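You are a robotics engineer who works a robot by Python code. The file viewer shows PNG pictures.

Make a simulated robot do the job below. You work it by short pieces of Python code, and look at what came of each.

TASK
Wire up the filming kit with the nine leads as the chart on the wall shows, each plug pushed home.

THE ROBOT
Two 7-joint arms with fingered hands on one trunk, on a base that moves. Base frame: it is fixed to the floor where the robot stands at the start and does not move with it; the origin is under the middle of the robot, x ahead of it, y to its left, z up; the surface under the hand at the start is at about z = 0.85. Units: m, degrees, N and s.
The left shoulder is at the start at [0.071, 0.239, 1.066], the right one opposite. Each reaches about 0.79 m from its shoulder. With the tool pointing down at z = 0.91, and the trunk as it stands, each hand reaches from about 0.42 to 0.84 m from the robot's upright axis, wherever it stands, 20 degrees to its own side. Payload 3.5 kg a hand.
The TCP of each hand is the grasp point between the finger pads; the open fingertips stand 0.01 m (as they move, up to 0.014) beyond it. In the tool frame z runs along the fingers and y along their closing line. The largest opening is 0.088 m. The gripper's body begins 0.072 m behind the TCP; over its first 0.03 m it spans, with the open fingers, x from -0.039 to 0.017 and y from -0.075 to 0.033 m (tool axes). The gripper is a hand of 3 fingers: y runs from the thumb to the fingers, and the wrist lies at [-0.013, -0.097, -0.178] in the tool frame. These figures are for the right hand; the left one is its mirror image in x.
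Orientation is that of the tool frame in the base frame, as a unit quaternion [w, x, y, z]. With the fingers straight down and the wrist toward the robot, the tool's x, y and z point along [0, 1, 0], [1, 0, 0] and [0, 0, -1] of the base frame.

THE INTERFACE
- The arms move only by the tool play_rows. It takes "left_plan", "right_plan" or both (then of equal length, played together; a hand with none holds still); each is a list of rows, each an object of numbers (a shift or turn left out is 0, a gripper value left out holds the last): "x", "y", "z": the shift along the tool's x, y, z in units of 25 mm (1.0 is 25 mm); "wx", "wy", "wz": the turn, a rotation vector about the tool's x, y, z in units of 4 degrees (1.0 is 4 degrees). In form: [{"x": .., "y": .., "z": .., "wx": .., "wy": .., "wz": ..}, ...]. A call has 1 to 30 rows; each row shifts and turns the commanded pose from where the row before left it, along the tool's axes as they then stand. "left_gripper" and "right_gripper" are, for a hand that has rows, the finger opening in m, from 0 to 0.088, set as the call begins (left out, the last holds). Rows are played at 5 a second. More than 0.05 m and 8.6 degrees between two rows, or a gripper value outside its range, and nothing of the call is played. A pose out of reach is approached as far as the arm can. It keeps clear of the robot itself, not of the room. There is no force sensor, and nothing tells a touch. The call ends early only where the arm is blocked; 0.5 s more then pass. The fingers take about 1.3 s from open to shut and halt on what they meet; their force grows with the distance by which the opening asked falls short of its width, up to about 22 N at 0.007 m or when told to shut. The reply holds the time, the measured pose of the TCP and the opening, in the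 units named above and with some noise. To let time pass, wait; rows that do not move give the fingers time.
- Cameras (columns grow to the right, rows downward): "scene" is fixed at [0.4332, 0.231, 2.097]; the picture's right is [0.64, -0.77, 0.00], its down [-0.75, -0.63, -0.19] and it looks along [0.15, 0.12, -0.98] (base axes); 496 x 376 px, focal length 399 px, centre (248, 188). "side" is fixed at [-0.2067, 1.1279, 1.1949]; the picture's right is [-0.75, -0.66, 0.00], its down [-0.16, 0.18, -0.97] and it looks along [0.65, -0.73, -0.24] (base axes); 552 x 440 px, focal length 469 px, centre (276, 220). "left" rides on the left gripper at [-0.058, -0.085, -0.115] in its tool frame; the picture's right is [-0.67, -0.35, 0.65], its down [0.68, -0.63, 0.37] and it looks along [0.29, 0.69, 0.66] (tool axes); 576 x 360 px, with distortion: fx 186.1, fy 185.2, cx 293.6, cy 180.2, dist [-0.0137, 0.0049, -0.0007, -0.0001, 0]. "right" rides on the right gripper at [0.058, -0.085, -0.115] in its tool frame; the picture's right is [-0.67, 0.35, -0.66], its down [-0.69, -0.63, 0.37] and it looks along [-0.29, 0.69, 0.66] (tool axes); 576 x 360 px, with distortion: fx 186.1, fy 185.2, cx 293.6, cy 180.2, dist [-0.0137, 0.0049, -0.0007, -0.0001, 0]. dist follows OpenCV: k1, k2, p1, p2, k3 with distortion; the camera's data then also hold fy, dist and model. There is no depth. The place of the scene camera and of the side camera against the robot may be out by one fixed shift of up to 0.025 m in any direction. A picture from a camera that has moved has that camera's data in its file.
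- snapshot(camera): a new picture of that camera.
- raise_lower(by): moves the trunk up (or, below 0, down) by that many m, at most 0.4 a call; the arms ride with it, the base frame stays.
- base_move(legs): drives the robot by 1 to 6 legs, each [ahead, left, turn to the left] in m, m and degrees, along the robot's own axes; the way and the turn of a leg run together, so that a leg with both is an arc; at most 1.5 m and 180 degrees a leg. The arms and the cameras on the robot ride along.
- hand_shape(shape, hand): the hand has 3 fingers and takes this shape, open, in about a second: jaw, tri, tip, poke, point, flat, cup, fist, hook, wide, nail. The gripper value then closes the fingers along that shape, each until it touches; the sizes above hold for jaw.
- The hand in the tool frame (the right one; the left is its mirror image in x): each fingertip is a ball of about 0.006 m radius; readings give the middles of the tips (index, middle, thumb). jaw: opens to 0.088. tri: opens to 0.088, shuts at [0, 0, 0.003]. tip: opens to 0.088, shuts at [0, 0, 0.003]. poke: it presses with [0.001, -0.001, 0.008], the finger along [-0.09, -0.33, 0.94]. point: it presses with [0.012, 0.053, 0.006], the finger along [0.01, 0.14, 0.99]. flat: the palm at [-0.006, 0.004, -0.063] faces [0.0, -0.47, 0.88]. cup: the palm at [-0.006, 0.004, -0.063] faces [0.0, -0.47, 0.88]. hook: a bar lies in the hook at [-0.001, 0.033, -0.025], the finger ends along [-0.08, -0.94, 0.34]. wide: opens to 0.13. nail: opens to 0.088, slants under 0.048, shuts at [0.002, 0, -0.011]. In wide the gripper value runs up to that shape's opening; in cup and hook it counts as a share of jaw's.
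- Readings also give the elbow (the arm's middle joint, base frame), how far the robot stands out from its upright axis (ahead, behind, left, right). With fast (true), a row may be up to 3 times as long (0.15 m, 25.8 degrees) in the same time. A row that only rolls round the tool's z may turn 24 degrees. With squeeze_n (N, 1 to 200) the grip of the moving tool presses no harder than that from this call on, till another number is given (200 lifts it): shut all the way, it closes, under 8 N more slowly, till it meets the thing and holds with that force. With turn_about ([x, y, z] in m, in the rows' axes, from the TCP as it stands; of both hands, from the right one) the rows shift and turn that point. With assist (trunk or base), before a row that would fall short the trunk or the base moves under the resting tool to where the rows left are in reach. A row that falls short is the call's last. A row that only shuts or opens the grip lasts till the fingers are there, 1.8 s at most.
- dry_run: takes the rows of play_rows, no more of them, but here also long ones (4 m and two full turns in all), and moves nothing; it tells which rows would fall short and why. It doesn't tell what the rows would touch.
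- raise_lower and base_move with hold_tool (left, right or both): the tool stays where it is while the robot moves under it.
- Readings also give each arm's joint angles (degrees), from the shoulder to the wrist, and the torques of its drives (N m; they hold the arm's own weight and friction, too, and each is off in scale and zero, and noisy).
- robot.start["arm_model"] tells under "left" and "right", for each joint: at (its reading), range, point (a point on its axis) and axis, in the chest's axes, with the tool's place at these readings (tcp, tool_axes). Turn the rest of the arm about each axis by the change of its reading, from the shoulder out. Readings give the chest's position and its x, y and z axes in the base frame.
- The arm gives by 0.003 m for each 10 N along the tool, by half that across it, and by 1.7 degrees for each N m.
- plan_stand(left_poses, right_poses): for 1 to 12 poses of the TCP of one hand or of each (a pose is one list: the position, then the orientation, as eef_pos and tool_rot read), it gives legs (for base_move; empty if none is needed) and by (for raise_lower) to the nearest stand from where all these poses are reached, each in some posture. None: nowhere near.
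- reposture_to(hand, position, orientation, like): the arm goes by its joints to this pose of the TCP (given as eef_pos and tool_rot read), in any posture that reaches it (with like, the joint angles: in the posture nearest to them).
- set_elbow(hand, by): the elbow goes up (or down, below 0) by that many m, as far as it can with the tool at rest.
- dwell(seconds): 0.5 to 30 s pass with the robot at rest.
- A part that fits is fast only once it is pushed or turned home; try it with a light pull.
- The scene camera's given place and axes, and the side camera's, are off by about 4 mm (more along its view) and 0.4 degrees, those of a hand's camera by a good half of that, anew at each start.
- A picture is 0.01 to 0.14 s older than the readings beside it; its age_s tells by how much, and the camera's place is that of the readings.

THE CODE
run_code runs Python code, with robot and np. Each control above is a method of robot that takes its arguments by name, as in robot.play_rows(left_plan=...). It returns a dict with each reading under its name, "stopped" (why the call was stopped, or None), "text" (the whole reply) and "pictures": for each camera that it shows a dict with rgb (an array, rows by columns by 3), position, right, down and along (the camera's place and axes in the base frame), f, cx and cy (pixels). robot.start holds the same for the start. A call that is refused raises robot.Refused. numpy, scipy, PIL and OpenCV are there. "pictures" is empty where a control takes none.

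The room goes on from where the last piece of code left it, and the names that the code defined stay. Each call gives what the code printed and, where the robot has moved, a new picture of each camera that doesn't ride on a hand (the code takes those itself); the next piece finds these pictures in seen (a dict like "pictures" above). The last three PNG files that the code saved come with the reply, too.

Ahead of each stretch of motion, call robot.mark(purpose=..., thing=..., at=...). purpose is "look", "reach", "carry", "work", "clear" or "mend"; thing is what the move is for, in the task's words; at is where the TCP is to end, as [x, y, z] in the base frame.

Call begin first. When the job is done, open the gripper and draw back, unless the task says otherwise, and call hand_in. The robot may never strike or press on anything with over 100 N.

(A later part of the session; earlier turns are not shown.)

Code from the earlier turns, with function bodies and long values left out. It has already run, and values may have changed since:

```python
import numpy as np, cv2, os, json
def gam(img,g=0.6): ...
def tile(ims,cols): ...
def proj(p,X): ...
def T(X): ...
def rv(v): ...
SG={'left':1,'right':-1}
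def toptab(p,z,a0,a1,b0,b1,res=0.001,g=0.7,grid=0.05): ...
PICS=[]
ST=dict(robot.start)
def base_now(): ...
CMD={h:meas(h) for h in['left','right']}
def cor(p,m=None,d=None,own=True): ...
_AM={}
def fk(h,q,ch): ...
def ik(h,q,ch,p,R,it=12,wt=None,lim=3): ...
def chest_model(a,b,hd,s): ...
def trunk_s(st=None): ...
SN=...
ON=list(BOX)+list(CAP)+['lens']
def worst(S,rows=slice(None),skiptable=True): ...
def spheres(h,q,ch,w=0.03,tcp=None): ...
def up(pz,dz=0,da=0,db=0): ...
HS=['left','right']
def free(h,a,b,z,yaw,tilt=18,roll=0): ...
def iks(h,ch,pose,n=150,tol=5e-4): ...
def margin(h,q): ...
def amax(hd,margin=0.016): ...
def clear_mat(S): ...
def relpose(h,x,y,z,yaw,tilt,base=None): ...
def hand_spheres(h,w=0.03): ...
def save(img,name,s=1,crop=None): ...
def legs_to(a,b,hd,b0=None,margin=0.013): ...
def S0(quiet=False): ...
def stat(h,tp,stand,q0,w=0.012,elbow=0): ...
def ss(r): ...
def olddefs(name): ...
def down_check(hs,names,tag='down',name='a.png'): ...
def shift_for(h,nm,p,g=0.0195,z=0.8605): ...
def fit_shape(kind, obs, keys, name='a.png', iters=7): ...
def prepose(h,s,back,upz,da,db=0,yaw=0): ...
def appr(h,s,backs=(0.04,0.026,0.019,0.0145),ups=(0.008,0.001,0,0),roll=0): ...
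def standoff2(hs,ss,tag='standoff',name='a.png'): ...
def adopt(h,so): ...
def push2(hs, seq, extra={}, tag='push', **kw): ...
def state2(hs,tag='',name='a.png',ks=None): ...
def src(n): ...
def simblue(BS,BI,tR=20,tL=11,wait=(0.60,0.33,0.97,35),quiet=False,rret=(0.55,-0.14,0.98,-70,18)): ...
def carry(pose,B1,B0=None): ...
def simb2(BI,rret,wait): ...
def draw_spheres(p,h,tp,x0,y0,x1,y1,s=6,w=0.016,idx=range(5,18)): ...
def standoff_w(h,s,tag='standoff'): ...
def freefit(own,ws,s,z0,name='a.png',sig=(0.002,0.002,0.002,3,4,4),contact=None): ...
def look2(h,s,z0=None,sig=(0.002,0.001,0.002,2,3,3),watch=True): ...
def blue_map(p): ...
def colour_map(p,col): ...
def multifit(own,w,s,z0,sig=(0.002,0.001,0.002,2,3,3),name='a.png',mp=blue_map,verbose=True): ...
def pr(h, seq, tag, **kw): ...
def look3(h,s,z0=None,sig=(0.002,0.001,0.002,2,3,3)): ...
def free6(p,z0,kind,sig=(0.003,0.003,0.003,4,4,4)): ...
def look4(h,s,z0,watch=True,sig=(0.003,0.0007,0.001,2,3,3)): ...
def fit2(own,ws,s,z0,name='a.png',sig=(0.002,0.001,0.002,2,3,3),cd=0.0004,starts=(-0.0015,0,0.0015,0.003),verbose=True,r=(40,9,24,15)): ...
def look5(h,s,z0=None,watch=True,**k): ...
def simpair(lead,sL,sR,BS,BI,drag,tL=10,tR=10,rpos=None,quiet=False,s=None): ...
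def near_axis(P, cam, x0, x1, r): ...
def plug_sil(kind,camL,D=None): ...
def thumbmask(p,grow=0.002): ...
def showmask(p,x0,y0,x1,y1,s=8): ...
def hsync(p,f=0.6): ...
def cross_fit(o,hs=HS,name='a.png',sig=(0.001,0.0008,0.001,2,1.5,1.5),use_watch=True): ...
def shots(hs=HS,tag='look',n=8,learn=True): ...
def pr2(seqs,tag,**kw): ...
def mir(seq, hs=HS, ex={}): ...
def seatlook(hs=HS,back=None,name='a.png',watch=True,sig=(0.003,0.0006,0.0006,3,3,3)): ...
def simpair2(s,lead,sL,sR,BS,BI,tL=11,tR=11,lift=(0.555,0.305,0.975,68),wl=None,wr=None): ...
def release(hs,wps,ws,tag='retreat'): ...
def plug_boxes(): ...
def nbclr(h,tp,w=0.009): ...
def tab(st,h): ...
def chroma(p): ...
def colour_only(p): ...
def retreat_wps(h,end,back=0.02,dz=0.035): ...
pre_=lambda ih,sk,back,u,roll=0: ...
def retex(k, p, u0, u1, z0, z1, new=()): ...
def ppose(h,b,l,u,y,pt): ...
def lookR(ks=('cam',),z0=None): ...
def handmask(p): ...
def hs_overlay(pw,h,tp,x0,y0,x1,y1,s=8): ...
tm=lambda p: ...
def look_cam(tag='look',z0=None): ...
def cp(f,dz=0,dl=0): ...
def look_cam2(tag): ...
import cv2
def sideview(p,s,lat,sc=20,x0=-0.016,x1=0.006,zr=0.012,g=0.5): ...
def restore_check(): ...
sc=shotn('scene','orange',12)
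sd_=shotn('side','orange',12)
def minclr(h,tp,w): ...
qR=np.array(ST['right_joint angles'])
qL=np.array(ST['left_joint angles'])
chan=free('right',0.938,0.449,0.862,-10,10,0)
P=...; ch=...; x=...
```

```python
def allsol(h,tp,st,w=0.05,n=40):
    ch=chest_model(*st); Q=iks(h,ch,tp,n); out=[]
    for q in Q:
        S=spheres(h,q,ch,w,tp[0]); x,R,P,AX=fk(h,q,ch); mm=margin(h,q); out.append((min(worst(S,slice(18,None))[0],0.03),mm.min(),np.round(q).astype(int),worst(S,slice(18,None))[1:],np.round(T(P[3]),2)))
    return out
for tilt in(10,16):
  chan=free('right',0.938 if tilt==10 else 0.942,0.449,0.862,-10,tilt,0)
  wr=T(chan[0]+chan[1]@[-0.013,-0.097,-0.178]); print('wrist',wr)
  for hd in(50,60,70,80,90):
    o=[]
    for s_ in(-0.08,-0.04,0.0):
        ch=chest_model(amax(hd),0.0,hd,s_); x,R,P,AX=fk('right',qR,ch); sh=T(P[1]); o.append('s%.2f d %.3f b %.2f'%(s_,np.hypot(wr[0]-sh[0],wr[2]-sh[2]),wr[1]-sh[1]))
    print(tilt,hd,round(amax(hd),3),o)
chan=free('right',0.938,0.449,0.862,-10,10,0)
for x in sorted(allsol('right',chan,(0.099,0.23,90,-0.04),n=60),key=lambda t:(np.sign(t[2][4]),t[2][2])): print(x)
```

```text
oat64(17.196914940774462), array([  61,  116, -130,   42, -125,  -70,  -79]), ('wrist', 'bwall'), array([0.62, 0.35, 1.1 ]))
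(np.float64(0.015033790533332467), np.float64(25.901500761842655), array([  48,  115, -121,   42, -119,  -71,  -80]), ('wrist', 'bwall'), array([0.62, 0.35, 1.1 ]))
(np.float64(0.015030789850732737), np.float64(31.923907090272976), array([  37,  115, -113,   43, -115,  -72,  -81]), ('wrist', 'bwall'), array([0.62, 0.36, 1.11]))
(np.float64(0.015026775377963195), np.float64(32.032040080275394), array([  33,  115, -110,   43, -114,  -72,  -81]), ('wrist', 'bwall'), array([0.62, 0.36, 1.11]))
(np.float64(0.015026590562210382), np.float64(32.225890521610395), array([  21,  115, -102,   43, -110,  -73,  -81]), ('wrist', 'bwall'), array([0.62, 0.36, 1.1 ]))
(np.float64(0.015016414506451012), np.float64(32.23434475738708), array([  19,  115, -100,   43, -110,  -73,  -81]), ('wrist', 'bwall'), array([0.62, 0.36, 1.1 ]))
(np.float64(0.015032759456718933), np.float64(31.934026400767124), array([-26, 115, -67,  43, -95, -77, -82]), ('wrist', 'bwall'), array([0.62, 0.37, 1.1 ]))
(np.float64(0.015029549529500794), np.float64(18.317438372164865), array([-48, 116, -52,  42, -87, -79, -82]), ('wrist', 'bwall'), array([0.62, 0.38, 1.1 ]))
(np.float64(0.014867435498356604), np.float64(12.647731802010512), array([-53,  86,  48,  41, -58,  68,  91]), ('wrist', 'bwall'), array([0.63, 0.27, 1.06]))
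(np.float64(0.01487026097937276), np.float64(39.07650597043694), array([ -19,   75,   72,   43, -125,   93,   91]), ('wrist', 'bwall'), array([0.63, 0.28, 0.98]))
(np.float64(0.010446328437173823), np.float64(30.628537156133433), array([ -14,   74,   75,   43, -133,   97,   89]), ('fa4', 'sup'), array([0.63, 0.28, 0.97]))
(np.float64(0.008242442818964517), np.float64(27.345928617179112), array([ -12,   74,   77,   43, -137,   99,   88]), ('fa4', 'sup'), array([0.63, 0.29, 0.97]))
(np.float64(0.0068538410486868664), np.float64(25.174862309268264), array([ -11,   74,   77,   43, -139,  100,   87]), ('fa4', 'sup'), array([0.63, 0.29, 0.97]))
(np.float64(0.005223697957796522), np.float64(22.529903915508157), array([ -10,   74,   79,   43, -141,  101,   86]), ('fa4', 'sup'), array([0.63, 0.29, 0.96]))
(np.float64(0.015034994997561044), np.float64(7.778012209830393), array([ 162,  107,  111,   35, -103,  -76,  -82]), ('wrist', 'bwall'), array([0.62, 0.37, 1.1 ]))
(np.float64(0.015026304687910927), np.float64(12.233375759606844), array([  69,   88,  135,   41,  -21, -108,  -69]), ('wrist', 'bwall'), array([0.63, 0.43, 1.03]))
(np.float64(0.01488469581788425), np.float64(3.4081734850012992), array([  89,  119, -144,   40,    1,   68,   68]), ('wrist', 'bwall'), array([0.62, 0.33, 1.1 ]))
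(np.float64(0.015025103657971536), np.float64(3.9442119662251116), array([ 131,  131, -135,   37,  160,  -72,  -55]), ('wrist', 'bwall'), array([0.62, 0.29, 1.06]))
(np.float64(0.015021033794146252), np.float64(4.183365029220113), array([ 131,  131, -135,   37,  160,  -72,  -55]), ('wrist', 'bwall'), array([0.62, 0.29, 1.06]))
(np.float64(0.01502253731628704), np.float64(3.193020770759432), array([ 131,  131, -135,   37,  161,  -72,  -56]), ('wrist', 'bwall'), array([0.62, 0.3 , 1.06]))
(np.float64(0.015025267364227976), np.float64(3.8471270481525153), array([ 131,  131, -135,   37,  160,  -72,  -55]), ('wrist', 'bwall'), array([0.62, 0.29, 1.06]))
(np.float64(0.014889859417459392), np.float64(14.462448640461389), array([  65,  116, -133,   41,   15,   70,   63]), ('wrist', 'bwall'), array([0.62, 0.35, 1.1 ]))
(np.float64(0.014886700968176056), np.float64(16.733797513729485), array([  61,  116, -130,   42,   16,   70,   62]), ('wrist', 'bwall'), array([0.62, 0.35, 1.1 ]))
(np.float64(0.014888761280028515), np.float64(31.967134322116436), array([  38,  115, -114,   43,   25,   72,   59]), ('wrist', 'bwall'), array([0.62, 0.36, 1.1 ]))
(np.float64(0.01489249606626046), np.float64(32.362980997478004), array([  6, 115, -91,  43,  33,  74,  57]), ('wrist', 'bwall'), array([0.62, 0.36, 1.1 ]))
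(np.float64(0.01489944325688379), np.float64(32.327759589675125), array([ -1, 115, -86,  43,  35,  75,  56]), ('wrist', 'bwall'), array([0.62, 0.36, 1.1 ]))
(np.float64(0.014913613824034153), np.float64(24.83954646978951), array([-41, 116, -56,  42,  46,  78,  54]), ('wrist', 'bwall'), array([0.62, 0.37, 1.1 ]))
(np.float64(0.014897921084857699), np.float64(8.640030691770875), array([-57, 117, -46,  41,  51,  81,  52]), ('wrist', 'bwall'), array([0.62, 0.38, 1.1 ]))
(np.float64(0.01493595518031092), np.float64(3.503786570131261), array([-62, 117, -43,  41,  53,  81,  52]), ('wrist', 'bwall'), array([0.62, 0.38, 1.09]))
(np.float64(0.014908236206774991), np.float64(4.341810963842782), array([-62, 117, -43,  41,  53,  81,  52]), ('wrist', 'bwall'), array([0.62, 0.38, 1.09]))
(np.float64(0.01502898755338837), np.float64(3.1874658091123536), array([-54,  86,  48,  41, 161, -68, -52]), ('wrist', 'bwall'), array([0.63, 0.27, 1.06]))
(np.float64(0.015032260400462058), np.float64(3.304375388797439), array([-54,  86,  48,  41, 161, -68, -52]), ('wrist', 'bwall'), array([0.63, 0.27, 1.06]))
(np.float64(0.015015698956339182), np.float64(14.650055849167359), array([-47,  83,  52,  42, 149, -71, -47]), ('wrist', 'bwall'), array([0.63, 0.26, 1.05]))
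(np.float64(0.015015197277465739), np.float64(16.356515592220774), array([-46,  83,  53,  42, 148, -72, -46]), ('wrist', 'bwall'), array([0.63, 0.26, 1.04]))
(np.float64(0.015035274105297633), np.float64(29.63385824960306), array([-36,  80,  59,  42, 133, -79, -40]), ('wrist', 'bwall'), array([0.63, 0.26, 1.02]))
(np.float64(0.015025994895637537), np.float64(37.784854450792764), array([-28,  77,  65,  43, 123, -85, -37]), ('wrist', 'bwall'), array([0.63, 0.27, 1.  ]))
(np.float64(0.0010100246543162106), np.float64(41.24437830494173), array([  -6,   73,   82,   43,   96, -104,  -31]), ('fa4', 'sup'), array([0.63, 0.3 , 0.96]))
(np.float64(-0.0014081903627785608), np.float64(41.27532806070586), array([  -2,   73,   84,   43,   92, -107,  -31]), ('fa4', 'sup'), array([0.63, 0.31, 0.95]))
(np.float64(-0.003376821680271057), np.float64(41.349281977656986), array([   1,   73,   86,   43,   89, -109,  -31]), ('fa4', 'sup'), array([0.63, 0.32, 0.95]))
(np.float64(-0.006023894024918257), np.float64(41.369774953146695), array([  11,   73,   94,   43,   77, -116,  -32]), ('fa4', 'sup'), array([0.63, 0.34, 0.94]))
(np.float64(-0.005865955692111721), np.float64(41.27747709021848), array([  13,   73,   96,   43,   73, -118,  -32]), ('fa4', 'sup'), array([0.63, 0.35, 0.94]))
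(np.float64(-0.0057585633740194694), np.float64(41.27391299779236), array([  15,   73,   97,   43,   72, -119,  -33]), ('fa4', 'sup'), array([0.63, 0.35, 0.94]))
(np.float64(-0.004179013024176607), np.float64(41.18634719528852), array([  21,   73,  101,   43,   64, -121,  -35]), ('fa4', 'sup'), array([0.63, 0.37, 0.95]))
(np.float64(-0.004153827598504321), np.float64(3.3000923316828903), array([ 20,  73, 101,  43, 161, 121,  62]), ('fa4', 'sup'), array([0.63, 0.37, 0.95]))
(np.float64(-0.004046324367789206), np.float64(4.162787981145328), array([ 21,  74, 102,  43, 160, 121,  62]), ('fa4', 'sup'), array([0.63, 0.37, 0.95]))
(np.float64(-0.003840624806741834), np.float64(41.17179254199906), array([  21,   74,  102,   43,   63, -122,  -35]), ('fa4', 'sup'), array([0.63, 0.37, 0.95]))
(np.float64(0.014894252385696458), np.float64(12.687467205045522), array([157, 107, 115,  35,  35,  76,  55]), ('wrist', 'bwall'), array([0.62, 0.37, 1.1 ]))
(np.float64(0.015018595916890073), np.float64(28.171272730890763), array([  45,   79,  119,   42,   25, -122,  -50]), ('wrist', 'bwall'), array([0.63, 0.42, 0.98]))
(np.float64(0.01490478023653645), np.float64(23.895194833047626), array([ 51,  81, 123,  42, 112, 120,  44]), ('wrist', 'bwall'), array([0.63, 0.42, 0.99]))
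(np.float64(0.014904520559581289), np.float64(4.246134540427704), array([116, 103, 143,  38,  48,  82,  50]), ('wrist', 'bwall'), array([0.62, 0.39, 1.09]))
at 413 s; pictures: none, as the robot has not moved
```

```python
for tilt in(10,16):
  chan=free('right',0.938 if tilt==10 else 0.942,0.449,0.862,-10,tilt,0)
  wr=T(chan[0]+chan[1]@[-0.013,-0.097,-0.178])
  for hd in(40,50,60,70,80,90):
    o=[]
    for s_ in(-0.08,-0.04,0.0):
        ch=chest_model(amax(hd),0.0,hd,s_); x,R,P,AX=fk('right',qR,ch); sh=T(P[1]); bb=wr[1]-sh[1]
        best=None
        for q0 in([-36,80,59,42,133,-79,-40],[20,70,10,50,150,-80,-45],[60,70,-20,50,150,-80,-45]):
            q,e=ik('right',q0,chest_model(amax(hd),bb,hd,s_),*chan,it=80)
            if best is None or e<best[1]-1e-4: best=(q,e)
        o.append('s%.2f b %.2f e %.0f %s'%(s_,bb,best[1]*1000,np.round(best[0]).astype(int)))
    print(tilt,hd,round(amax(hd),3),' | '.join(o))
for n in ['_go1','legs_to','arc_pts','base_now']:
    try: print(olddefs(n)[-1][2])
    except Exception as ex: print(n,ex)
print(olddefs('go')[-2][2])
```

```text
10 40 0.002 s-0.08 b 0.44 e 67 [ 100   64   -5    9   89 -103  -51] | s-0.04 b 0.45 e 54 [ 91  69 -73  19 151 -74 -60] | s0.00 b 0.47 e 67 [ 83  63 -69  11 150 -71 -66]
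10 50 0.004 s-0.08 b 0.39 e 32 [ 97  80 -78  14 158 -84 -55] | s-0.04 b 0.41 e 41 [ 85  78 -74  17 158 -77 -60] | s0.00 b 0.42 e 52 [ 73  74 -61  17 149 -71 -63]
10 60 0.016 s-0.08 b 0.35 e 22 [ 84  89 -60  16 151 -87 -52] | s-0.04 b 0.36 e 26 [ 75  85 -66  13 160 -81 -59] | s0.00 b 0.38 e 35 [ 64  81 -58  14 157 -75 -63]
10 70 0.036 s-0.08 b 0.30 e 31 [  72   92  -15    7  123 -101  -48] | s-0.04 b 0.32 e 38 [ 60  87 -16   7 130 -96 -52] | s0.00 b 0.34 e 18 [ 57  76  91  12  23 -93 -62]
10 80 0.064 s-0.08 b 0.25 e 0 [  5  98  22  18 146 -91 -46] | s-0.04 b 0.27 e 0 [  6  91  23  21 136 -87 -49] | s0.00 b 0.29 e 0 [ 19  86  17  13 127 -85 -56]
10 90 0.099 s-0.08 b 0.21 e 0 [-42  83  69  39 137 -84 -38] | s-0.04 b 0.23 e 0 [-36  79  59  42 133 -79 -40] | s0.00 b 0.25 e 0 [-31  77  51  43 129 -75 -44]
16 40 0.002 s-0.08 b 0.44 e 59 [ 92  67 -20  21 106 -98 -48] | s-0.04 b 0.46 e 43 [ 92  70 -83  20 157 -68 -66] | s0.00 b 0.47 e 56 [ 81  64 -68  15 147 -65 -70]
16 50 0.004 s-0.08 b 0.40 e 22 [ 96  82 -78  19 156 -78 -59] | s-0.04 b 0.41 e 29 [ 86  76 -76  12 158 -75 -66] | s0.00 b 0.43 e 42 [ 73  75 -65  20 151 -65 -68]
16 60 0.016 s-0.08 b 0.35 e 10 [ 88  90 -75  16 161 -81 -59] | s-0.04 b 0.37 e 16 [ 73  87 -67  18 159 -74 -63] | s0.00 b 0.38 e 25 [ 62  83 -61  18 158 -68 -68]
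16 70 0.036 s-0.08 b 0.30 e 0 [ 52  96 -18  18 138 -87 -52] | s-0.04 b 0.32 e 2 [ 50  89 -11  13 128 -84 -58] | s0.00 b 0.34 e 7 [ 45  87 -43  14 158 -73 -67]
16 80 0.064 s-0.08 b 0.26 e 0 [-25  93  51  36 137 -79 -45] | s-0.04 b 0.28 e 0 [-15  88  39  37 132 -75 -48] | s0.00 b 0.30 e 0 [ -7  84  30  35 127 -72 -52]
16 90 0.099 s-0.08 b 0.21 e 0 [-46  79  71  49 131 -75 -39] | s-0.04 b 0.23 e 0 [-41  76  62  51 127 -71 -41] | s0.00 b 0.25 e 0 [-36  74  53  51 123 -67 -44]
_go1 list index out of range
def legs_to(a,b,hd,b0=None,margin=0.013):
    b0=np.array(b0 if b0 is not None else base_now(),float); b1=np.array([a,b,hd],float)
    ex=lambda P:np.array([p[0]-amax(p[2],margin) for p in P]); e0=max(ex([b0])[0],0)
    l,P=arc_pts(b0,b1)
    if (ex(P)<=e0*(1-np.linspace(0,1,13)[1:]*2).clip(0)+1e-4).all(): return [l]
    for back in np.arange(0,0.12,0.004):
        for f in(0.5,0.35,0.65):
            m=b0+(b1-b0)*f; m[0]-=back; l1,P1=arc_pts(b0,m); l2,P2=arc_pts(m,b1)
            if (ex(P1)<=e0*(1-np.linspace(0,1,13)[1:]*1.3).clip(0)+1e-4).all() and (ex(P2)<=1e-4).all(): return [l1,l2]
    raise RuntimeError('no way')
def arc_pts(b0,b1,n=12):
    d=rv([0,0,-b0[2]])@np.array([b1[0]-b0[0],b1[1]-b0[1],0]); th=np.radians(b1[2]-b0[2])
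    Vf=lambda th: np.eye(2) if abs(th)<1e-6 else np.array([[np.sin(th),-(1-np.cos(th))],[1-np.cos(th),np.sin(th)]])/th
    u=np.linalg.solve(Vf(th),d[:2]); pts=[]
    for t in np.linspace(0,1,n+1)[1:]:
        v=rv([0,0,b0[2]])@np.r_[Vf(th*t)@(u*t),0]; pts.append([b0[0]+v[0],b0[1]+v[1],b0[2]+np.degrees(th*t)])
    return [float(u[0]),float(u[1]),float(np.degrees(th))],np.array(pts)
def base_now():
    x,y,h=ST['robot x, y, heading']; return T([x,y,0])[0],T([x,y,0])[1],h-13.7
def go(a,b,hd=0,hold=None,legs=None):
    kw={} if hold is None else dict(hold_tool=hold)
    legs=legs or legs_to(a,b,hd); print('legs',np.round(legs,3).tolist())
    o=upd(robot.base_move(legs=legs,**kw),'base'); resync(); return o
at 413 s; pictures: none, as the robot has not moved
```

```python
print(legs_to(0.09,0.23,90))
def gopath(s,a,b,hd,hold=(),tr=None):
    b0=np.array(s.base); legs=legs_to(a,b,hd,b0); q=s.quiet; s.quiet=True; n0=len(s.log); pts=[]
    for l in legs:
        th=np.radians(l[2]); Vf=lambda th: np.eye(2) if abs(th)<1e-6 else np.array([[np.sin(th),-(1-np.cos(th))],[1-np.cos(th),np.sin(th)]])/th
        for t in np.linspace(0,1,7)[1:]:
            v=rv([0,0,b0[2]])@np.r_[Vf(th*t)@(np.array(l[:2])*t),0]; pts.append([b0[0]+v[0],b0[1]+v[1],b0[2]+l[2]*t])
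        b0=np.array(pts[-1])
    for x in pts: s.go(*x,hold=hold)
    s.quiet=q; L=s.log[n0:]
    s.rec={h:dict(e=max(l[1][h]['e'] for l in L),m=min(l[1][h]['m'] for l in L),j=min(L,key=lambda l:l[1][h]['m'])[1][h]['j'],q4=min(l[1][h]['q4'] for l in L),sv=min(l[1][h]['sv'] for l in L),c=min(l[1][h]['c'] for l in L),ca=min(l[1][h]['ca'] for l in L)) for h in HS}; s.aa=min(l[2] for l in L)
    s._end('drive'+str(np.round([a,b,hd],2))); return s
for hov,yw in(((0.70,0.20,1.06),-20),((0.68,0.30,1.06),-10),((0.62,0.20,1.06),0),((0.66,0.10,1.08),0)):
    print('=====',hov,yw)
    s=S0()
    s.move([relpose('left',0.42,0.22,1.08,30,15)],[up(CMD['right'],0.05,-0.03,0.01),free('right',*hov,yw,12)],'raise')
    gopath(s,0.09,0.23,90,hold=('right',))
    s.go(tr=-0.03,hold=('right',))
    s.move(None,[free('right',0.88,0.43,1.02,-10,12),free('right',0.936,0.449,0.93,-10,10),free('right',0.937,0.449,0.862,-10,10)],'reach',w=0.05)
```

```text
[[-0.08366685218704678, 0.013606915257562061, 44.9], [0.025570842221815812, -0.11337577696650147, 44.9]]
===== (0.7, 0.2, 1.06) -20
raise | arms apart 266
   l lim 11(j5) q4 86 sv 0.087 hand 69 mid/sup arm 95 shoulder/table q [148 102 -73 121 153 -97  26] el [0.27 0.77 1.11]
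   r lim 8(j5) q4 72 sv 0.078 hand 55 mid2/lens arm 47 fa1/michead q [126  53 -60  72 133 -96   8] el [ 0.47 -0.06  1.1 ]
drive[ 0.09  0.23 90.  ] | arms apart 240
   l lim 11(j5) q4 121 sv 0.105 hand 239 idx3/table arm 112 shoulder/table q [148 102 -73 121 153 -97  26] el [-0.41  0.44  1.11]
   r ERR 112mm lim 0(j2) q4 11 sv 0.000 hand 135 mid/mixbtn arm 45 shoulder/table q [  89  147  -38   11  161 -161   -7] el [0.55 0.25 1.13]
base[ 0.09  0.23 90.   -0.03] | arms apart 239
   l lim 12(j5) q4 120 sv 0.106 hand 477 idx3/table arm 411 shoulder/table q [142 101 -77 120 149 -91  20] el [-0.41  0.42  1.18]
   r ERR 131mm lim 0(j2) q4 10 sv 0.002 hand 135 mid/mixbtn arm 71 shoulder/table q [  95  147  -45   10  161 -162  -11] el [0.55 0.2  1.16]
reach | arms apart 251
   r ERR 127mm lim 0(j6) q4 10 sv 0.002 hand 5 thb4/rail arm 9 flange/bwall q [ 167  128 -144   10  145  -88  -58] el [0.62 0.34 1.05]
===== (0.68, 0.3, 1.06) -10
raise | arms apart 192
   l lim 11(j5) q4 85 sv 0.087 hand 67 mid/sup arm 94 ua3/table q [148 102 -73 121 153 -97  26] el [0.27 0.77 1.11]
   r lim 8(j5) q4 64 sv 0.077 hand 56 mid2/lens arm 47 fa1/michead q [130  40 -60  64 134 -94   4] el [0.48 0.01 1.11]
drive[ 0.09  0.23 90.  ] | arms apart 211
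   l lim 11(j5) q4 121 sv 0.105 hand 239 idx3/table arm 112 shoulder/table q [148 102 -73 121 153 -97  26] el [-0.41  0.44  1.11]
   r ERR 126mm lim 0(j2) q4 66 sv 0.077 hand 142 mid/sup arm 39 ua3/table q [ 119  147  -45   68  160 -153   26] el [0.57 0.23 1.05]
base[ 0.09  0.23 90.   -0.03] | arms apart 258
   l lim 12(j5) q4 120 sv 0.106 hand 477 idx3/table arm 411 shoulder/table q [142 101 -76 120 149 -91  20] el [-0.41  0.42  1.18]
   r ERR 133mm lim 0(j2) q4 72 sv 0.082 hand 141 mid/sup arm 52 ua3/table q [ 127  147  -58   78  160 -155   33] el [0.58 0.2  1.08]
reach | arms apart 271
   r ERR 118mm lim 0(j2) q4 31 sv 0.030 hand 2 idx3/screen arm 12 flange/bwall q [ 167  139 -110   31  108  -91  -45] el [0.61 0.31 1.02]
===== (0.62, 0.2, 1.06) 0
raise | arms apart 234
   l lim 11(j5) q4 86 sv 0.087 hand 69 mid/sup arm 95 shoulder/table q [148 102 -73 121 153 -97  26] el [0.27 0.77 1.11]
   r lim 8(j5) q4 77 sv 0.078 hand 55 mid2/lens arm 47 fa1/michead q [123  60 -54  86 146 -99   1] el [ 0.45 -0.1   1.09]
drive[ 0.09  0.23 90.  ] | arms apart 148
   l lim 11(j5) q4 121 sv 0.105 hand 239 idx3/table arm 112 shoulder/table q [148 102 -73 121 153 -97  26] el [-0.41  0.44  1.11]
   r ERR 204mm lim 0(j2) q4 9 sv 0.003 hand 182 mid/mix arm 28 ua3/table q [  89  147  -45    9  164 -156  -26] el [0.55 0.25 1.12]
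base[ 0.09  0.23 90.   -0.03] | arms apart 149
   l lim 12(j5) q4 120 sv 0.106 hand 477 idx3/table arm 411 shoulder/table q [142 101 -77 120 149 -91  20] el [-0.41  0.42  1.18]
   r ERR 205mm lim 0(j2) q4 8 sv 0.004 hand 182 mid/mix arm 133 ua3/table q [  96  147  -53    8  164 -158  -30] el [0.56 0.2  1.16]
reach | arms apart 167
   r ERR 193mm lim 0(j2) q4 8 sv 0.004 hand 5 thb4/rail arm 9 flange/bwall q [ 165  128 -135    8  141  -91  -59] el [0.62 0.34 1.06]
===== (0.66, 0.1, 1.08) 0
raise | arms apart 277
   l lim 11(j5) q4 86 sv 0.087 hand 69 mid/sup arm 95 shoulder/table q [148 102 -73 121 153 -97  26] el [0.27 0.77 1.11]
   r lim 7(j5) q4 72 sv 0.078 hand 53 mid3/lens arm 46 fa1/michead q [ 122   65  -53   72  157 -113   -9] el [ 0.44 -0.12  1.09]
drive[ 0.09  0.23 90.  ] | arms apart 314
   l lim 11(j5) q4 121 sv 0.105 hand 239 idx3/table arm 112 shoulder/table q [148 102 -73 121 153 -97  26] el [-0.41  0.44  1.11]
   r ERR 73mm lim 0(j5) q4 70 sv 0.037 hand 140 thb/lens arm 51 ua3/table q [ -65   26  126   82  164 -138  -14] el [0.42 0.05 1.  ]
base[ 0.09  0.23 90.   -0.03] | arms apart 317
   l lim 12(j5) q4 120 sv 0.106 hand 477 idx3/table arm 411 shoulder/table q [142 101 -77 120 149 -91  20] el [-0.41  0.42  1.18]
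   r ERR 65mm lim 0(j5) q4 85 sv 0.105 hand 141 thb/lens arm 106 shoulder/table q [ -65   23  119   90  164 -134  -16] el [0.41 0.02 1.03]
reach | arms apart 326
   r ERR 40mm lim 0(j5) q4 39 sv 0.043 hand 4 thb4/rail arm 12 flange/bwall q [-21  76  68  40 114 -90 -36] el [0.63 0.27 1.  ]
at 413 s; pictures: none, as the robot has not moved
```

```python
def summ(s,h='right',n0=0):
    L=[l for l in s.log[n0:] if l[1][h]['m']<999]
    m=min(L,key=lambda l:l[1][h]['m']); 
    return 'e%.0f lim%.0f(j%d) q4 %.0f sv %.3f hand %s arm %s q %s el %s'%(max(l[1][h]['e'] for l in L)*1000,m[1][h]['m'],m[1][h]['j'],min(l[1][h]['q4'] for l in L),min(l[1][h]['sv'] for l in L),
       '%.0f %s/%s'%((lambda c:(c[0]*1000,c[1],c[2]))(min(l[1][h]['c'] for l in L))),'%.0f %s/%s'%((lambda c:(c[0]*1000,c[1],c[2]))(min(l[1][h]['ca'] for l in L))),np.round(s.q[h]).astype(int),np.round(T(fk(h,s.q[h],s.ch())[2][3]),2))
for trk in(0.0,0.05):
 for hov,yw in(((0.66,0.20,1.0),0),((0.66,0.30,1.0),0),((0.66,0.20,1.0),20),((0.62,0.30,1.0),30)):
  for el in(0,-0.08):
    s=S0(True)
    s.go(tr=trk)
    s.move([relpose('left',0.42,0.22,1.08,30,15)],[free('right',*hov,yw,12)],'raise')
    if el: s.elbow('right',el)
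    n0=len(s.log); gopath(s,0.09,0.23,90,hold=('right',)); a1=summ(s,n0=n0); n0=len(s.log)
    s.move(None,[free('right',0.78,0.38,1.03,-5,12),free('right',0.90,0.44,1.0,-10,12),free('right',0.936,0.449,0.93,-10,10),free('right',0.937,0.449,0.862,-10,10)],'reach',w=0.05)
    print(trk,hov,yw,el,'\n   ',a1,'\n   ',summ(s,n0=n0))
```

```text
0.0 (0.66, 0.2, 1.0) 0 0 
    e460 lim3(j5) q4 84 sv 0.071 hand 113 mid/mix arm 88 elbow/michead q [ 90 142 -85 136 110 -52  -9] el [0.57 0.21 1.19] 
    e451 lim3(j5) q4 29 sv 0.019 hand -6 idx3/screen arm 12 flange/bwall q [ 157  134 -143   29  139  -75  -54] el [0.62 0.3  1.07]
0.0 (0.66, 0.2, 1.0) 0 -0.08 
    e0 lim4(j5) q4 83 sv 0.076 hand 114 mid/mix arm 43 elbow/table q [ -50   24  113  110  160 -137    0] el [0.44 0.04 0.97] 
    e0 lim6(j5) q4 40 sv 0.047 hand -3 idx3/screen arm 12 flange/bwall q [ -3  71  75  40  92 -98 -36] el [0.62 0.29 0.99]
0.0 (0.66, 0.3, 1.0) 0 0 
    e329 lim3(j2) q4 76 sv 0.080 hand 111 mid/sup arm 87 elbow/lens q [113 144 -84 132 116 -82   6] el [0.58 0.2  1.13] 
    e330 lim0(j2) q4 28 sv 0.023 hand -2 idx3/screen arm -25 elbow/lens q [ 167  138 -127   28  116  -82  -50] el [0.61 0.3  1.05]
0.0 (0.66, 0.3, 1.0) 0 -0.08 
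    e0 lim13(j5) q4 75 sv 0.077 hand 111 mid/sup arm 33 elbow/table q [ -41   35  109  120  151 -134   15] el [0.5  0.08 0.96] 
    e0 lim15(j5) q4 40 sv 0.047 hand -1 idx3/screen arm 12 flange/bwall q [   1   70   79   40   86 -102  -36] el [0.62 0.3  0.98]
0.0 (0.66, 0.2, 1.0) 20 0 
    e23 lim2(j5) q4 72 sv 0.021 hand 115 thb/mix arm 82 elbow/table q [ -59   24  103  107  162 -126  -28] el [0.43 0.02 1.01] 
    e12 lim2(j5) q4 40 sv 0.043 hand -3 idx3/screen arm 12 flange/bwall q [-20  75  58  40 116 -83 -40] el [0.62 0.26 1.02]
0.0 (0.66, 0.2, 1.0) 20 -0.08 
    e22 lim2(j5) q4 71 sv 0.085 hand 115 thb/mix arm 56 elbow/table q [ -59   24  102  107  162 -126  -28] el [0.43 0.02 1.02] 
    e11 lim2(j5) q4 40 sv 0.043 hand -3 idx3/screen arm 12 flange/bwall q [-20  76  57  40 116 -83 -40] el [0.62 0.26 1.02]
0.0 (0.62, 0.3, 1.0) 30 0 
    e12 lim3(j5) q4 72 sv 0.034 hand 145 thb/sup arm 69 elbow/table q [ -62   30   98  120  161 -111  -29] el [0.45 0.03 1.04] 
    e1 lim3(j5) q4 39 sv 0.040 hand -2 idx3/screen arm 12 flange/bwall q [-25  78  52  39 124 -78 -42] el [0.63 0.26 1.03]
0.0 (0.62, 0.3, 1.0) 30 -0.08 
    e12 lim3(j5) q4 71 sv 0.091 hand 145 thb/sup arm 45 elbow/table q [ -62   30   98  120  161 -111  -29] el [0.45 0.03 1.04] 
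    e2 lim3(j5) q4 39 sv 0.040 hand -2 idx3/screen arm 12 flange/bwall q [-25  78  52  39 124 -78 -42] el [0.63 0.26 1.03]
0.05 (0.66, 0.2, 1.0) 0 0 
    e190 lim0(j2) q4 78 sv 0.070 hand 109 mid/mix arm 178 flange/lens q [  43  147 -112  111  164  -33  -70] el [0.53 0.21 1.32] 
    e182 lim0(j2) q4 46 sv 0.030 hand -3 idx3/screen arm 17 hcam/sup q [ 103  128 -140   65  164  -35  -63] el [0.61 0.24 1.19]
0.05 (0.66, 0.2, 1.0) 0 -0.08 
    e0 lim12(j1) q4 78 sv 0.081 hand 114 mid/mix arm 89 elbow/table q [ -54   19  101  117  145 -120  -14] el [0.42 0.01 1.01] 
    e0 lim13(j1) q4 35 sv 0.037 hand -3 idx3/screen arm 12 flange/bwall q [ -4  70  58  35  97 -84 -44] el [0.62 0.28 1.04]
0.05 (0.66, 0.3, 1.0) 0 0 
    e161 lim0(j2) q4 70 sv 0.021 hand 109 mid/sup arm 181 flange/sup q [  63  147 -111  108  161  -39  -61] el [0.54 0.17 1.29] 
    e144 lim0(j2) q4 46 sv 0.031 hand -1 idx3/screen arm 17 hcam/sup q [ 102  128 -139   65  162  -35  -62] el [0.61 0.24 1.2 ]
0.05 (0.66, 0.3, 1.0) 0 -0.08 
    e0 lim18(j4) q4 69 sv 0.089 hand 111 mid/sup arm 73 elbow/table q [ -46   29   95  126  135 -116    2] el [0.47 0.04 1.  ] 
    e0 lim21(j1) q4 35 sv 0.038 hand -1 idx3/screen arm 12 flange/bwall q [ -2  69  62  35  92 -86 -44] el [0.62 0.28 1.03]
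0.05 (0.66, 0.2, 1.0) 20 0 
    e0 lim4(j5) q4 65 sv 0.024 hand 115 thb/mix arm 135 elbow/table q [ -62   24   93  109  157 -120  -34] el [ 0.43 -0.    1.06] 
    e0 lim5(j1) q4 34 sv 0.036 hand -3 idx3/screen arm 12 flange/bwall q [ -9  73  48  34 108 -78 -46] el [0.62 0.27 1.05]
0.05 (0.66, 0.2, 1.0) 20 -0.08 
    e0 lim4(j5) q4 65 sv 0.089 hand 115 thb/mix arm 76 elbow/table q [ -54   24   99  109  160 -133  -23] el [0.44 0.01 1.02] 
    e0 lim7(j5) q4 35 sv 0.038 hand -3 idx3/screen arm 12 flange/bwall q [ -2  69  62  35  92 -86 -44] el [0.62 0.28 1.03]
0.05 (0.62, 0.3, 1.0) 30 0 
    e157 lim0(j2) q4 65 sv 0.070 hand 145 thb/sup arm 190 flange/sup q [  61  147 -102  112  164  -59  -74] el [0.54 0.18 1.29] 
    e149 lim0(j2) q4 46 sv 0.031 hand -2 idx3/screen arm 17 hcam/sup q [ 102  128 -140   65  164  -35  -63] el [0.61 0.24 1.2 ]
0.05 (0.62, 0.3, 1.0) 30 -0.08 
    e0 lim4(j5) q4 64 sv 0.089 hand 145 thb/sup arm 62 elbow/table q [ -44   31   95  123  160 -133   -9] el [0.48 0.05 0.99] 
    e0 lim7(j5) q4 35 sv 0.038 hand -2 idx3/screen arm 12 flange/bwall q [  3  67  70  35  82 -91 -44] el [0.62 0.29 1.02]
at 413 s; pictures: none, as the robot has not moved
```

```python
Xs=np.array(sd_['position']); print(T(Xs))
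ims=[]
for q in PICS[::-1]:
    if q['cam'] in HS:
        v=Xs-np.array(q['position']); 
        if v@np.array(q['along'])/np.linalg.norm(v)>0.6:
            uv=proj(q,Xs)[0]
            if 30<uv[0]<546 and 30<uv[1]<330:
                im=gam(q['rgb']).astype(np.uint8).copy(); cv2.circle(im,(int(uv[0]),int(uv[1])),10,(255,0,0),1); ims.append(im); print(q['id'],q['cam'],q['tag'])
                if len(ims)>=40: break
if ims: save(tile([ims[i] for i in np.linspace(0,len(ims)-1,4).astype(int)],2),'a.png')
save(toptab(cor(sc),0.856,0.28,0.80,0.15,0.76,res=0.0006),'b.png')
save(cv2.resize(gam(sc['rgb']),None,fx=2.5,fy=2.5),'c.png')
```

```text
[0.0663 1.1448 1.1949]
at 413 s; pictures: b.png, c.png
```

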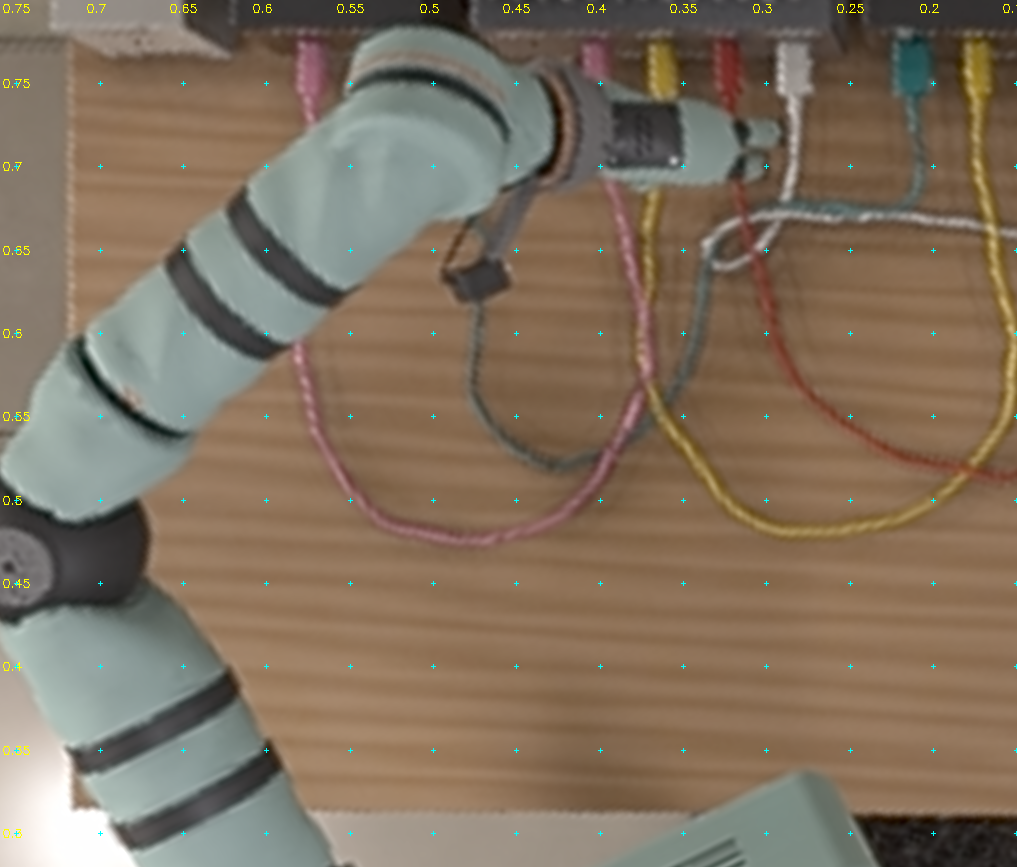

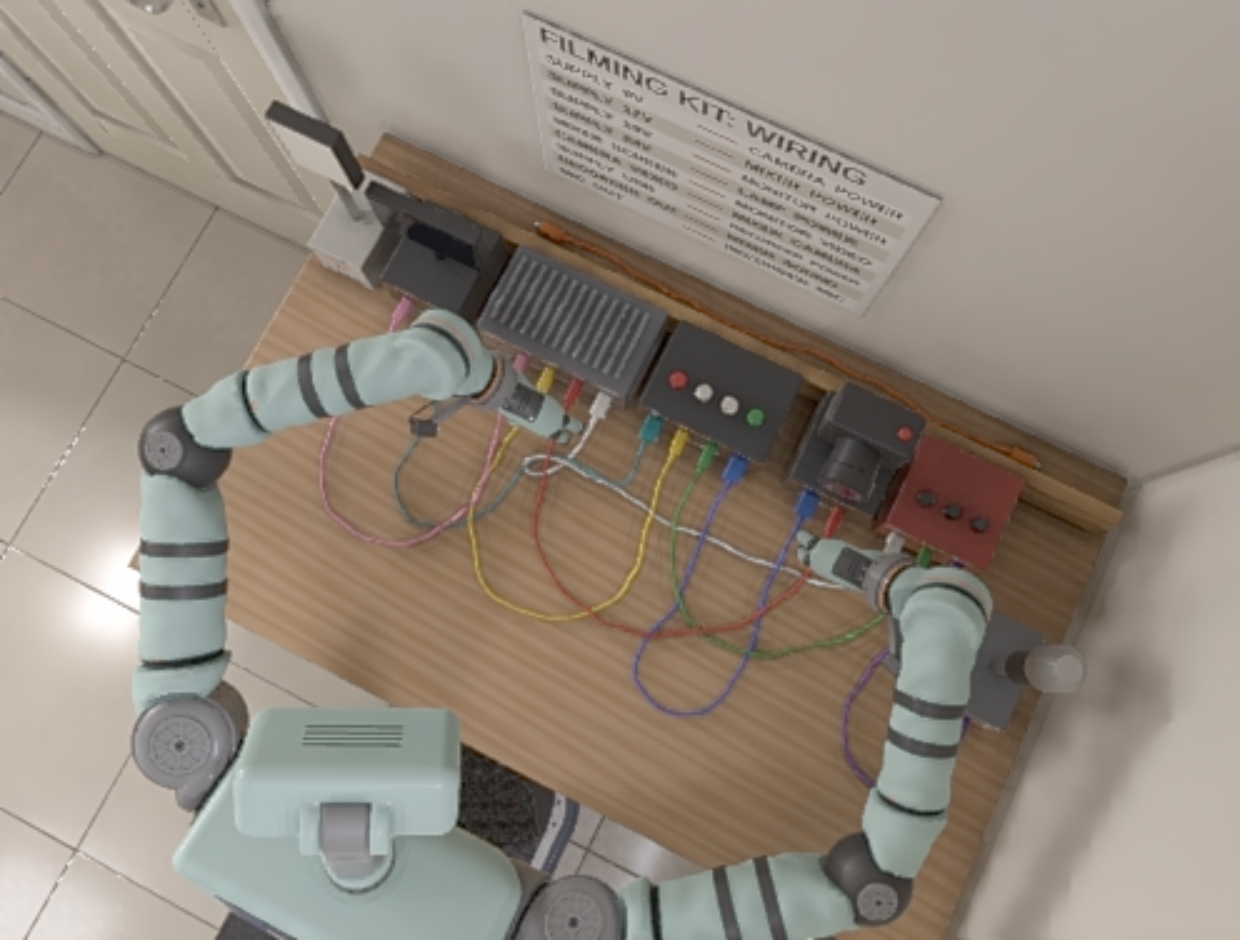

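```python
def simA(trk=0.05,H1=(0.66,0.30,0.99,0,12),el=-0.06,Lp=(0.46,0.20,1.10,20,15),A_=(0.09,0.23,90)):
    s=S0(True)
    s.move([up(CMD['left'],0.04,-0.03,0.02),relpose('left',Lp[0],Lp[1],Lp[2]-0.13,*Lp[3:])],[up(CMD['right'],0.045,-0.03,0.02),free('right',H1[0],0.15,0.97,*H1[3:])],'raise'); print('raise L',summ(s,'left'),'\n      R',summ(s),s.aa)
    n0=len(s.log); s.go(tr=trk,hold=('right',)); s.move(None,[free('right',*H1)]); print('trunk L',summ(s,'left',n0),'\n      R',summ(s,n0=n0),s.aa)
    if el: s.elbow('right',el)
    n0=len(s.log); gopath(s,*A_,hold=('right',)); print('drive L',summ(s,'left',n0),'\n      R',summ(s,n0=n0),s.aa); n0=len(s.log)
    s.move(None,[free('right',0.78,0.35,1.02,-5,12),free('right',0.90,0.39,1.0,-10,12),free('right',0.935,0.449,0.935,-10,10)],'reach',w=0.05); print('hover',summ(s,n0=n0)); n0=len(s.log)
    s.move(None,[free('right',0.937,0.449,0.862,-10,10)],'reach',w=0.05); print('down',summ(s,n0=n0))
    return s
sA=simA()
for trk2 in(0.05,0.15):
  for H2 in((0.68,0.36,1.08,0,12,0),(0.68,0.42,1.12,0,12,30),(0.68,0.46,1.2,0,12,50),(0.70,0.46,1.25,-15,12,60)):
    s=sA.copy(); n0=len(s.log)
    s.move(None,[free('right',0.935,0.449,0.95,-10,10),free('right',0.90,0.39,1.04,-10,12),free('right',0.80,0.37,1.07,-5,12,H2[5]/2)],w=0.02)
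    s.go(tr=trk2,hold=('right',)); s.move(None,[free('right',*H2)]); a1=summ(s,n0=n0); n0=len(s.log)
    gopath(s,0.056,0.52,0,hold=('right',)); print(trk2,H2,'\n    ',a1,'\n    ',summ(s,n0=n0),round(s.aa,3))
```

```text
raise L e0 lim14(j4) q4 83 sv 0.086 hand 68 mid/sup arm 95 ua3/table q [128 104 -74 130 137 -72   4] el [0.28 0.78 1.09] 
      R e0 lim9(j5) q4 77 sv 0.079 hand 55 mid2/lens arm 49 fa1/michead q [108  65 -52  89 140 -92 -12] el [ 0.45 -0.13  1.04] 0.2586191468519942
trunk L e0 lim15(j4) q4 121 sv 0.092 hand 148 idx3/table arm 121 shoulder/table q [114  93 -83 121 132 -63  -6] el [0.25 0.76 1.25] 
      R e0 lim26(j5) q4 68 sv 0.077 hand 98 mid/mix arm 104 ua3/table q [ 93  32 -62  68 120 -73 -22] el [ 0.44 -0.01  1.13] 0.15572832244122983
drive L e0 lim23(j4) q4 121 sv 0.092 hand 258 idx3/table arm 270 shoulder/table q [114  93 -83 121 132 -63  -6] el [-0.4   0.42  1.25] 
      R e0 lim13(j1) q4 70 sv 0.069 hand 106 mid/sup arm 98 elbow/table q [ -53   28   91  126  130 -104   -6] el [0.46 0.02 1.02] 0.17192905631126
hover e0 lim14(j1) q4 40 sv 0.044 hand 9 mid3/bwall arm 14 flange/bwall q [-13  76  58  40 106 -89 -35] el [0.63 0.26 1.07]
down e0 lim32(j4) q4 34 sv 0.037 hand 4 thb4/rail arm 12 flange/bwall q [ -6  71  53  34 102 -81 -45] el [0.62 0.27 1.04]
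0.05 (0.68, 0.36, 1.08, 0, 12, 0) 
     e0 lim11(j1) q4 37 sv 0.040 hand 9 mid3/bwall arm 12 flange/bwall q [ -55   48   99  118  136 -108    9] el [0.54 0.06 1.08] 
     e71 lim0(j2) q4 70 sv 0.065 hand 147 mid3/screen arm 163 elbow/table q [-62 147  79  79 161 -60 -56] el [0.31 0.11 1.25] 0.306
0.05 (0.68, 0.42, 1.12, 0, 12, 30) 
     e0 lim24(j4) q4 37 sv 0.040 hand 9 mid3/bwall arm 12 flange/bwall q [-36  44  98 120 128 -92   5] el [0.54 0.1  1.  ] 
     e0 lim25(j4) q4 66 sv 0.072 hand 146 mid/screen arm 80 elbow/table q [ 79  43 -26  66 138 -87 -32] el [0.41 0.16 1.1 ] 0.267
0.05 (0.68, 0.46, 1.2, 0, 12, 50) 
     e0 lim25(j4) q4 37 sv 0.040 hand 9 mid3/bwall arm 12 flange/bwall q [-26  50  99 119 120 -79   7] el [0.57 0.15 0.99] 
     e0 lim24(j5) q4 65 sv 0.074 hand 187 thb/screen arm 68 elbow/table q [ 80  37 -18  65 140 -76 -34] el [0.42 0.19 1.09] 0.258
0.05 (0.7, 0.46, 1.25, -15, 12, 60) 
     e0 lim19(j4) q4 37 sv 0.040 hand 9 mid3/bwall arm 12 flange/bwall q [-23  52 100 125  97 -72  21] el [0.58 0.17 0.99] 
     e0 lim20(j4) q4 76 sv 0.057 hand 204 thb/lampp arm 71 elbow/table q [ 78  40 -17  76 123 -51 -29] el [0.41 0.17 1.08] 0.287
0.15 (0.68, 0.36, 1.08, 0, 12, 0) 
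     e0 lim18(j1) q4 37 sv 0.040 hand 9 mid3/bwall arm 12 flange/bwall q [ -48   44   75  124  114 -102    6] el [0.53 0.04 1.11] 
     e0 lim20(j1) q4 46 sv 0.059 hand 147 mid3/screen arm 184 elbow/lens q [  71   29  -23   46  112 -106  -40] el [0.38 0.22 1.19] 0.323
0.15 (0.68, 0.42, 1.12, 0, 12, 30) 
     e0 lim19(j4) q4 37 sv 0.040 hand 9 mid3/bwall arm 12 flange/bwall q [-28  33  79 125 111 -91  -3] el [0.51 0.1  1.02] 
     e0 lim21(j4) q4 46 sv 0.058 hand 146 mid/screen arm 99 elbow/table q [  66   21   -2   46  117 -102  -45] el [0.37 0.24 1.15] 0.274
0.15 (0.68, 0.46, 1.2, 0, 12, 50) 
     e0 lim19(j4) q4 37 sv 0.040 hand 9 mid3/bwall arm 12 flange/bwall q [-15  34  82 125 109 -83  -3] el [0.52 0.17 1.  ] 
     e0 lim21(j4) q4 46 sv 0.057 hand 187 thb/screen arm 83 elbow/table q [ 67  16   7  46 123 -96 -44] el [0.37 0.26 1.15] 0.243
0.15 (0.7, 0.46, 1.25, -15, 12, 60) 
     e0 lim13(j4) q4 37 sv 0.040 hand 9 mid3/bwall arm 12 flange/bwall q [ -7  34  83 131  88 -79   7] el [0.52 0.21 0.99] 
     e0 lim14(j4) q4 62 sv 0.075 hand 204 thb/lampp arm 73 elbow/table q [ 62  12  11  62 108 -75 -41] el [0.36 0.27 1.12] 0.262
at 413 s; pictures: none, as the robot has not moved
```

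```python
def fr(*a): return free('right',*a)
for trk2 in(0.05,0.10,0.15):
  for ytop,rtop,ttop in((-60,80,10),(-80,90,0),(-40,70,35),(-20,40,60)):
    s=sA.copy(); n0=len(s.log)
    s.move(None,[fr(0.935,0.449,0.95,-10,10),fr(0.915,0.42,1.06,-15,14,8)],w=0.02)
    s.go(tr=trk2); 
    s.move(None,[fr(0.89,0.42,1.33,(ytop-15)/2,(14+ttop)/2,rtop/2),fr(0.86,0.43,1.63,ytop,ttop,rtop)]); a1=summ(s,n0=n0); n0=len(s.log)
    s.move(None,[fr(0.70,0.435,1.63,ytop,ttop,rtop),fr(0.66,0.435,1.54,ytop,ttop,rtop*0.9),fr(0.56,0.47,1.38,ytop,ttop,rtop*0.7),fr(0.54,0.58,1.15,-60,10,rtop*0.4),fr(0.58,0.655,0.98,-70,10,10),fr(0.64,0.655,0.865,-75,10,0)])
    print(trk2,(ytop,rtop,ttop),'\n    ',a1,'\n    ',summ(s,n0=n0),round(s.aa,3))
```

```text
0.05 (-60, 80, 10) 
     e0 lim3(j3) q4 37 sv 0.034 hand 9 mid3/bwall arm 12 flange/bwall q [-24 129 143  37  16 -52  -2] el [0.55 0.34 1.31] 
     e43 lim3(j3) q4 46 sv 0.030 hand 26 idx3/table arm 95 flange/table q [-61 131  35  97  95 -76 132] el [0.57 0.42 1.23] 0.313
0.05 (-80, 90, 0) 
     e0 lim16(j3) q4 37 sv 0.040 hand 9 mid3/bwall arm 12 flange/bwall q [-37 118 131  50   7 -44  22] el [0.58 0.33 1.27] 
     e58 lim3(j6) q4 57 sv 0.026 hand 26 idx3/table arm 95 flange/table q [-63 130  38  97  95 -77 132] el [0.57 0.42 1.23] 0.301
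0.05 (-40, 70, 35) 
     e3 lim4(j3) q4 10 sv 0.003 hand 9 mid3/bwall arm 12 flange/bwall q [ -3 141 137  10   0 -46 -14] el [0.5  0.31 1.36] 
     e309 lim3(j1) q4 10 sv 0.001 hand 26 idx3/table arm 95 flange/table q [-63 130  38  97  95 -77 132] el [0.57 0.42 1.23] 0.15
0.05 (-20, 40, 60) 
     e39 lim3(j3) q4 7 sv 0.006 hand 9 mid3/bwall arm 12 flange/bwall q [ -1 139 108  18  33 -67 -32] el [0.51 0.32 1.36] 
     e67 lim3(j2) q4 18 sv 0.010 hand 26 idx3/table arm 95 flange/table q [-55 135  25  97  97 -70 132] el [0.55 0.43 1.24] 0.304
0.1 (-60, 80, 10) 
     e0 lim29(j1) q4 37 sv 0.040 hand 9 mid3/bwall arm 12 flange/bwall q [-33 110 111  61  32 -57  26] el [0.6  0.27 1.3 ] 
     e41 lim2(j4) q4 66 sv 0.031 hand 25 idx3/table arm 96 flange/table q [-63 142  20  96  92 -55 133] el [0.54 0.43 1.3 ] 0.315
0.1 (-80, 90, 0) 
     e0 lim30(j1) q4 37 sv 0.040 hand 9 mid3/bwall arm 12 flange/bwall q [-30 106  98  67  10 -51  46] el [0.61 0.27 1.28] 
     e66 lim2(j4) q4 72 sv 0.030 hand 25 idx3/table arm 96 flange/table q [-63 143  20  96  92 -55 133] el [0.54 0.43 1.3 ] 0.296
0.1 (-40, 70, 35) 
     e0 lim28(j1) q4 37 sv 0.040 hand 9 mid3/bwall arm 12 flange/bwall q [-33 116 117  54  34 -65  14] el [0.59 0.29 1.33] 
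     e40 lim3(j1) q4 60 sv 0.028 hand 25 idx3/table arm 96 flange/table q [-63 142  21  95  92 -56 133] el [0.54 0.43 1.3 ] 0.316
0.1 (-20, 40, 60) 
     e0 lim7(j2) q4 11 sv 0.001 hand 9 mid3/bwall arm 12 flange/bwall q [-13 140 122  11  25 -65 -33] el [0.5  0.3  1.42] 
     e245 lim2(j2) q4 11 sv 0.000 hand 25 idx3/table arm 96 flange/table q [-61 145  16  96  93 -52 133] el [0.53 0.43 1.31] 0.18
0.15 (-60, 80, 10) 
     e0 lim32(j1) q4 37 sv 0.040 hand 9 mid3/bwall arm 12 flange/bwall q [-26 100  89  74  31 -58  40] el [0.62 0.23 1.31] 
     e103 lim1(j2) q4 79 sv 0.027 hand 25 idx3/table arm 97 flange/table q [-63 146  12  99  86 -44 136] el [0.53 0.41 1.36] 0.317
0.15 (-80, 90, 0) 
     e0 lim32(j1) q4 37 sv 0.040 hand 9 mid3/bwall arm 12 flange/bwall q [-20  98  76  78   7 -56  57] el [0.62 0.23 1.3 ] 
     e101 lim0(j2) q4 83 sv 0.023 hand 25 idx3/table arm 97 flange/table q [-64 147  12  99  87 -44 136] el [0.53 0.41 1.36] 0.297
0.15 (-40, 70, 35) 
     e0 lim31(j1) q4 37 sv 0.040 hand 9 mid3/bwall arm 12 flange/bwall q [-30 105  95  70  38 -67  29] el [0.61 0.24 1.34] 
     e99 lim0(j1) q4 75 sv 0.027 hand 25 idx3/table arm 97 flange/table q [-66 144  16  98  85 -46 136] el [0.54 0.4  1.36] 0.318
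0.15 (-20, 40, 60) 
     e0 lim28(j1) q4 37 sv 0.040 hand 9 mid3/bwall arm 12 flange/bwall q [-32 117 105  53  51 -81  -9] el [0.59 0.27 1.38] 
     e96 lim0(j1) q4 59 sv 0.028 hand 25 idx3/table arm 97 flange/table q [-66 146  15  98  87 -45 136] el [0.53 0.41 1.36] 0.322
at 413 s; pictures: none, as the robot has not moved
```

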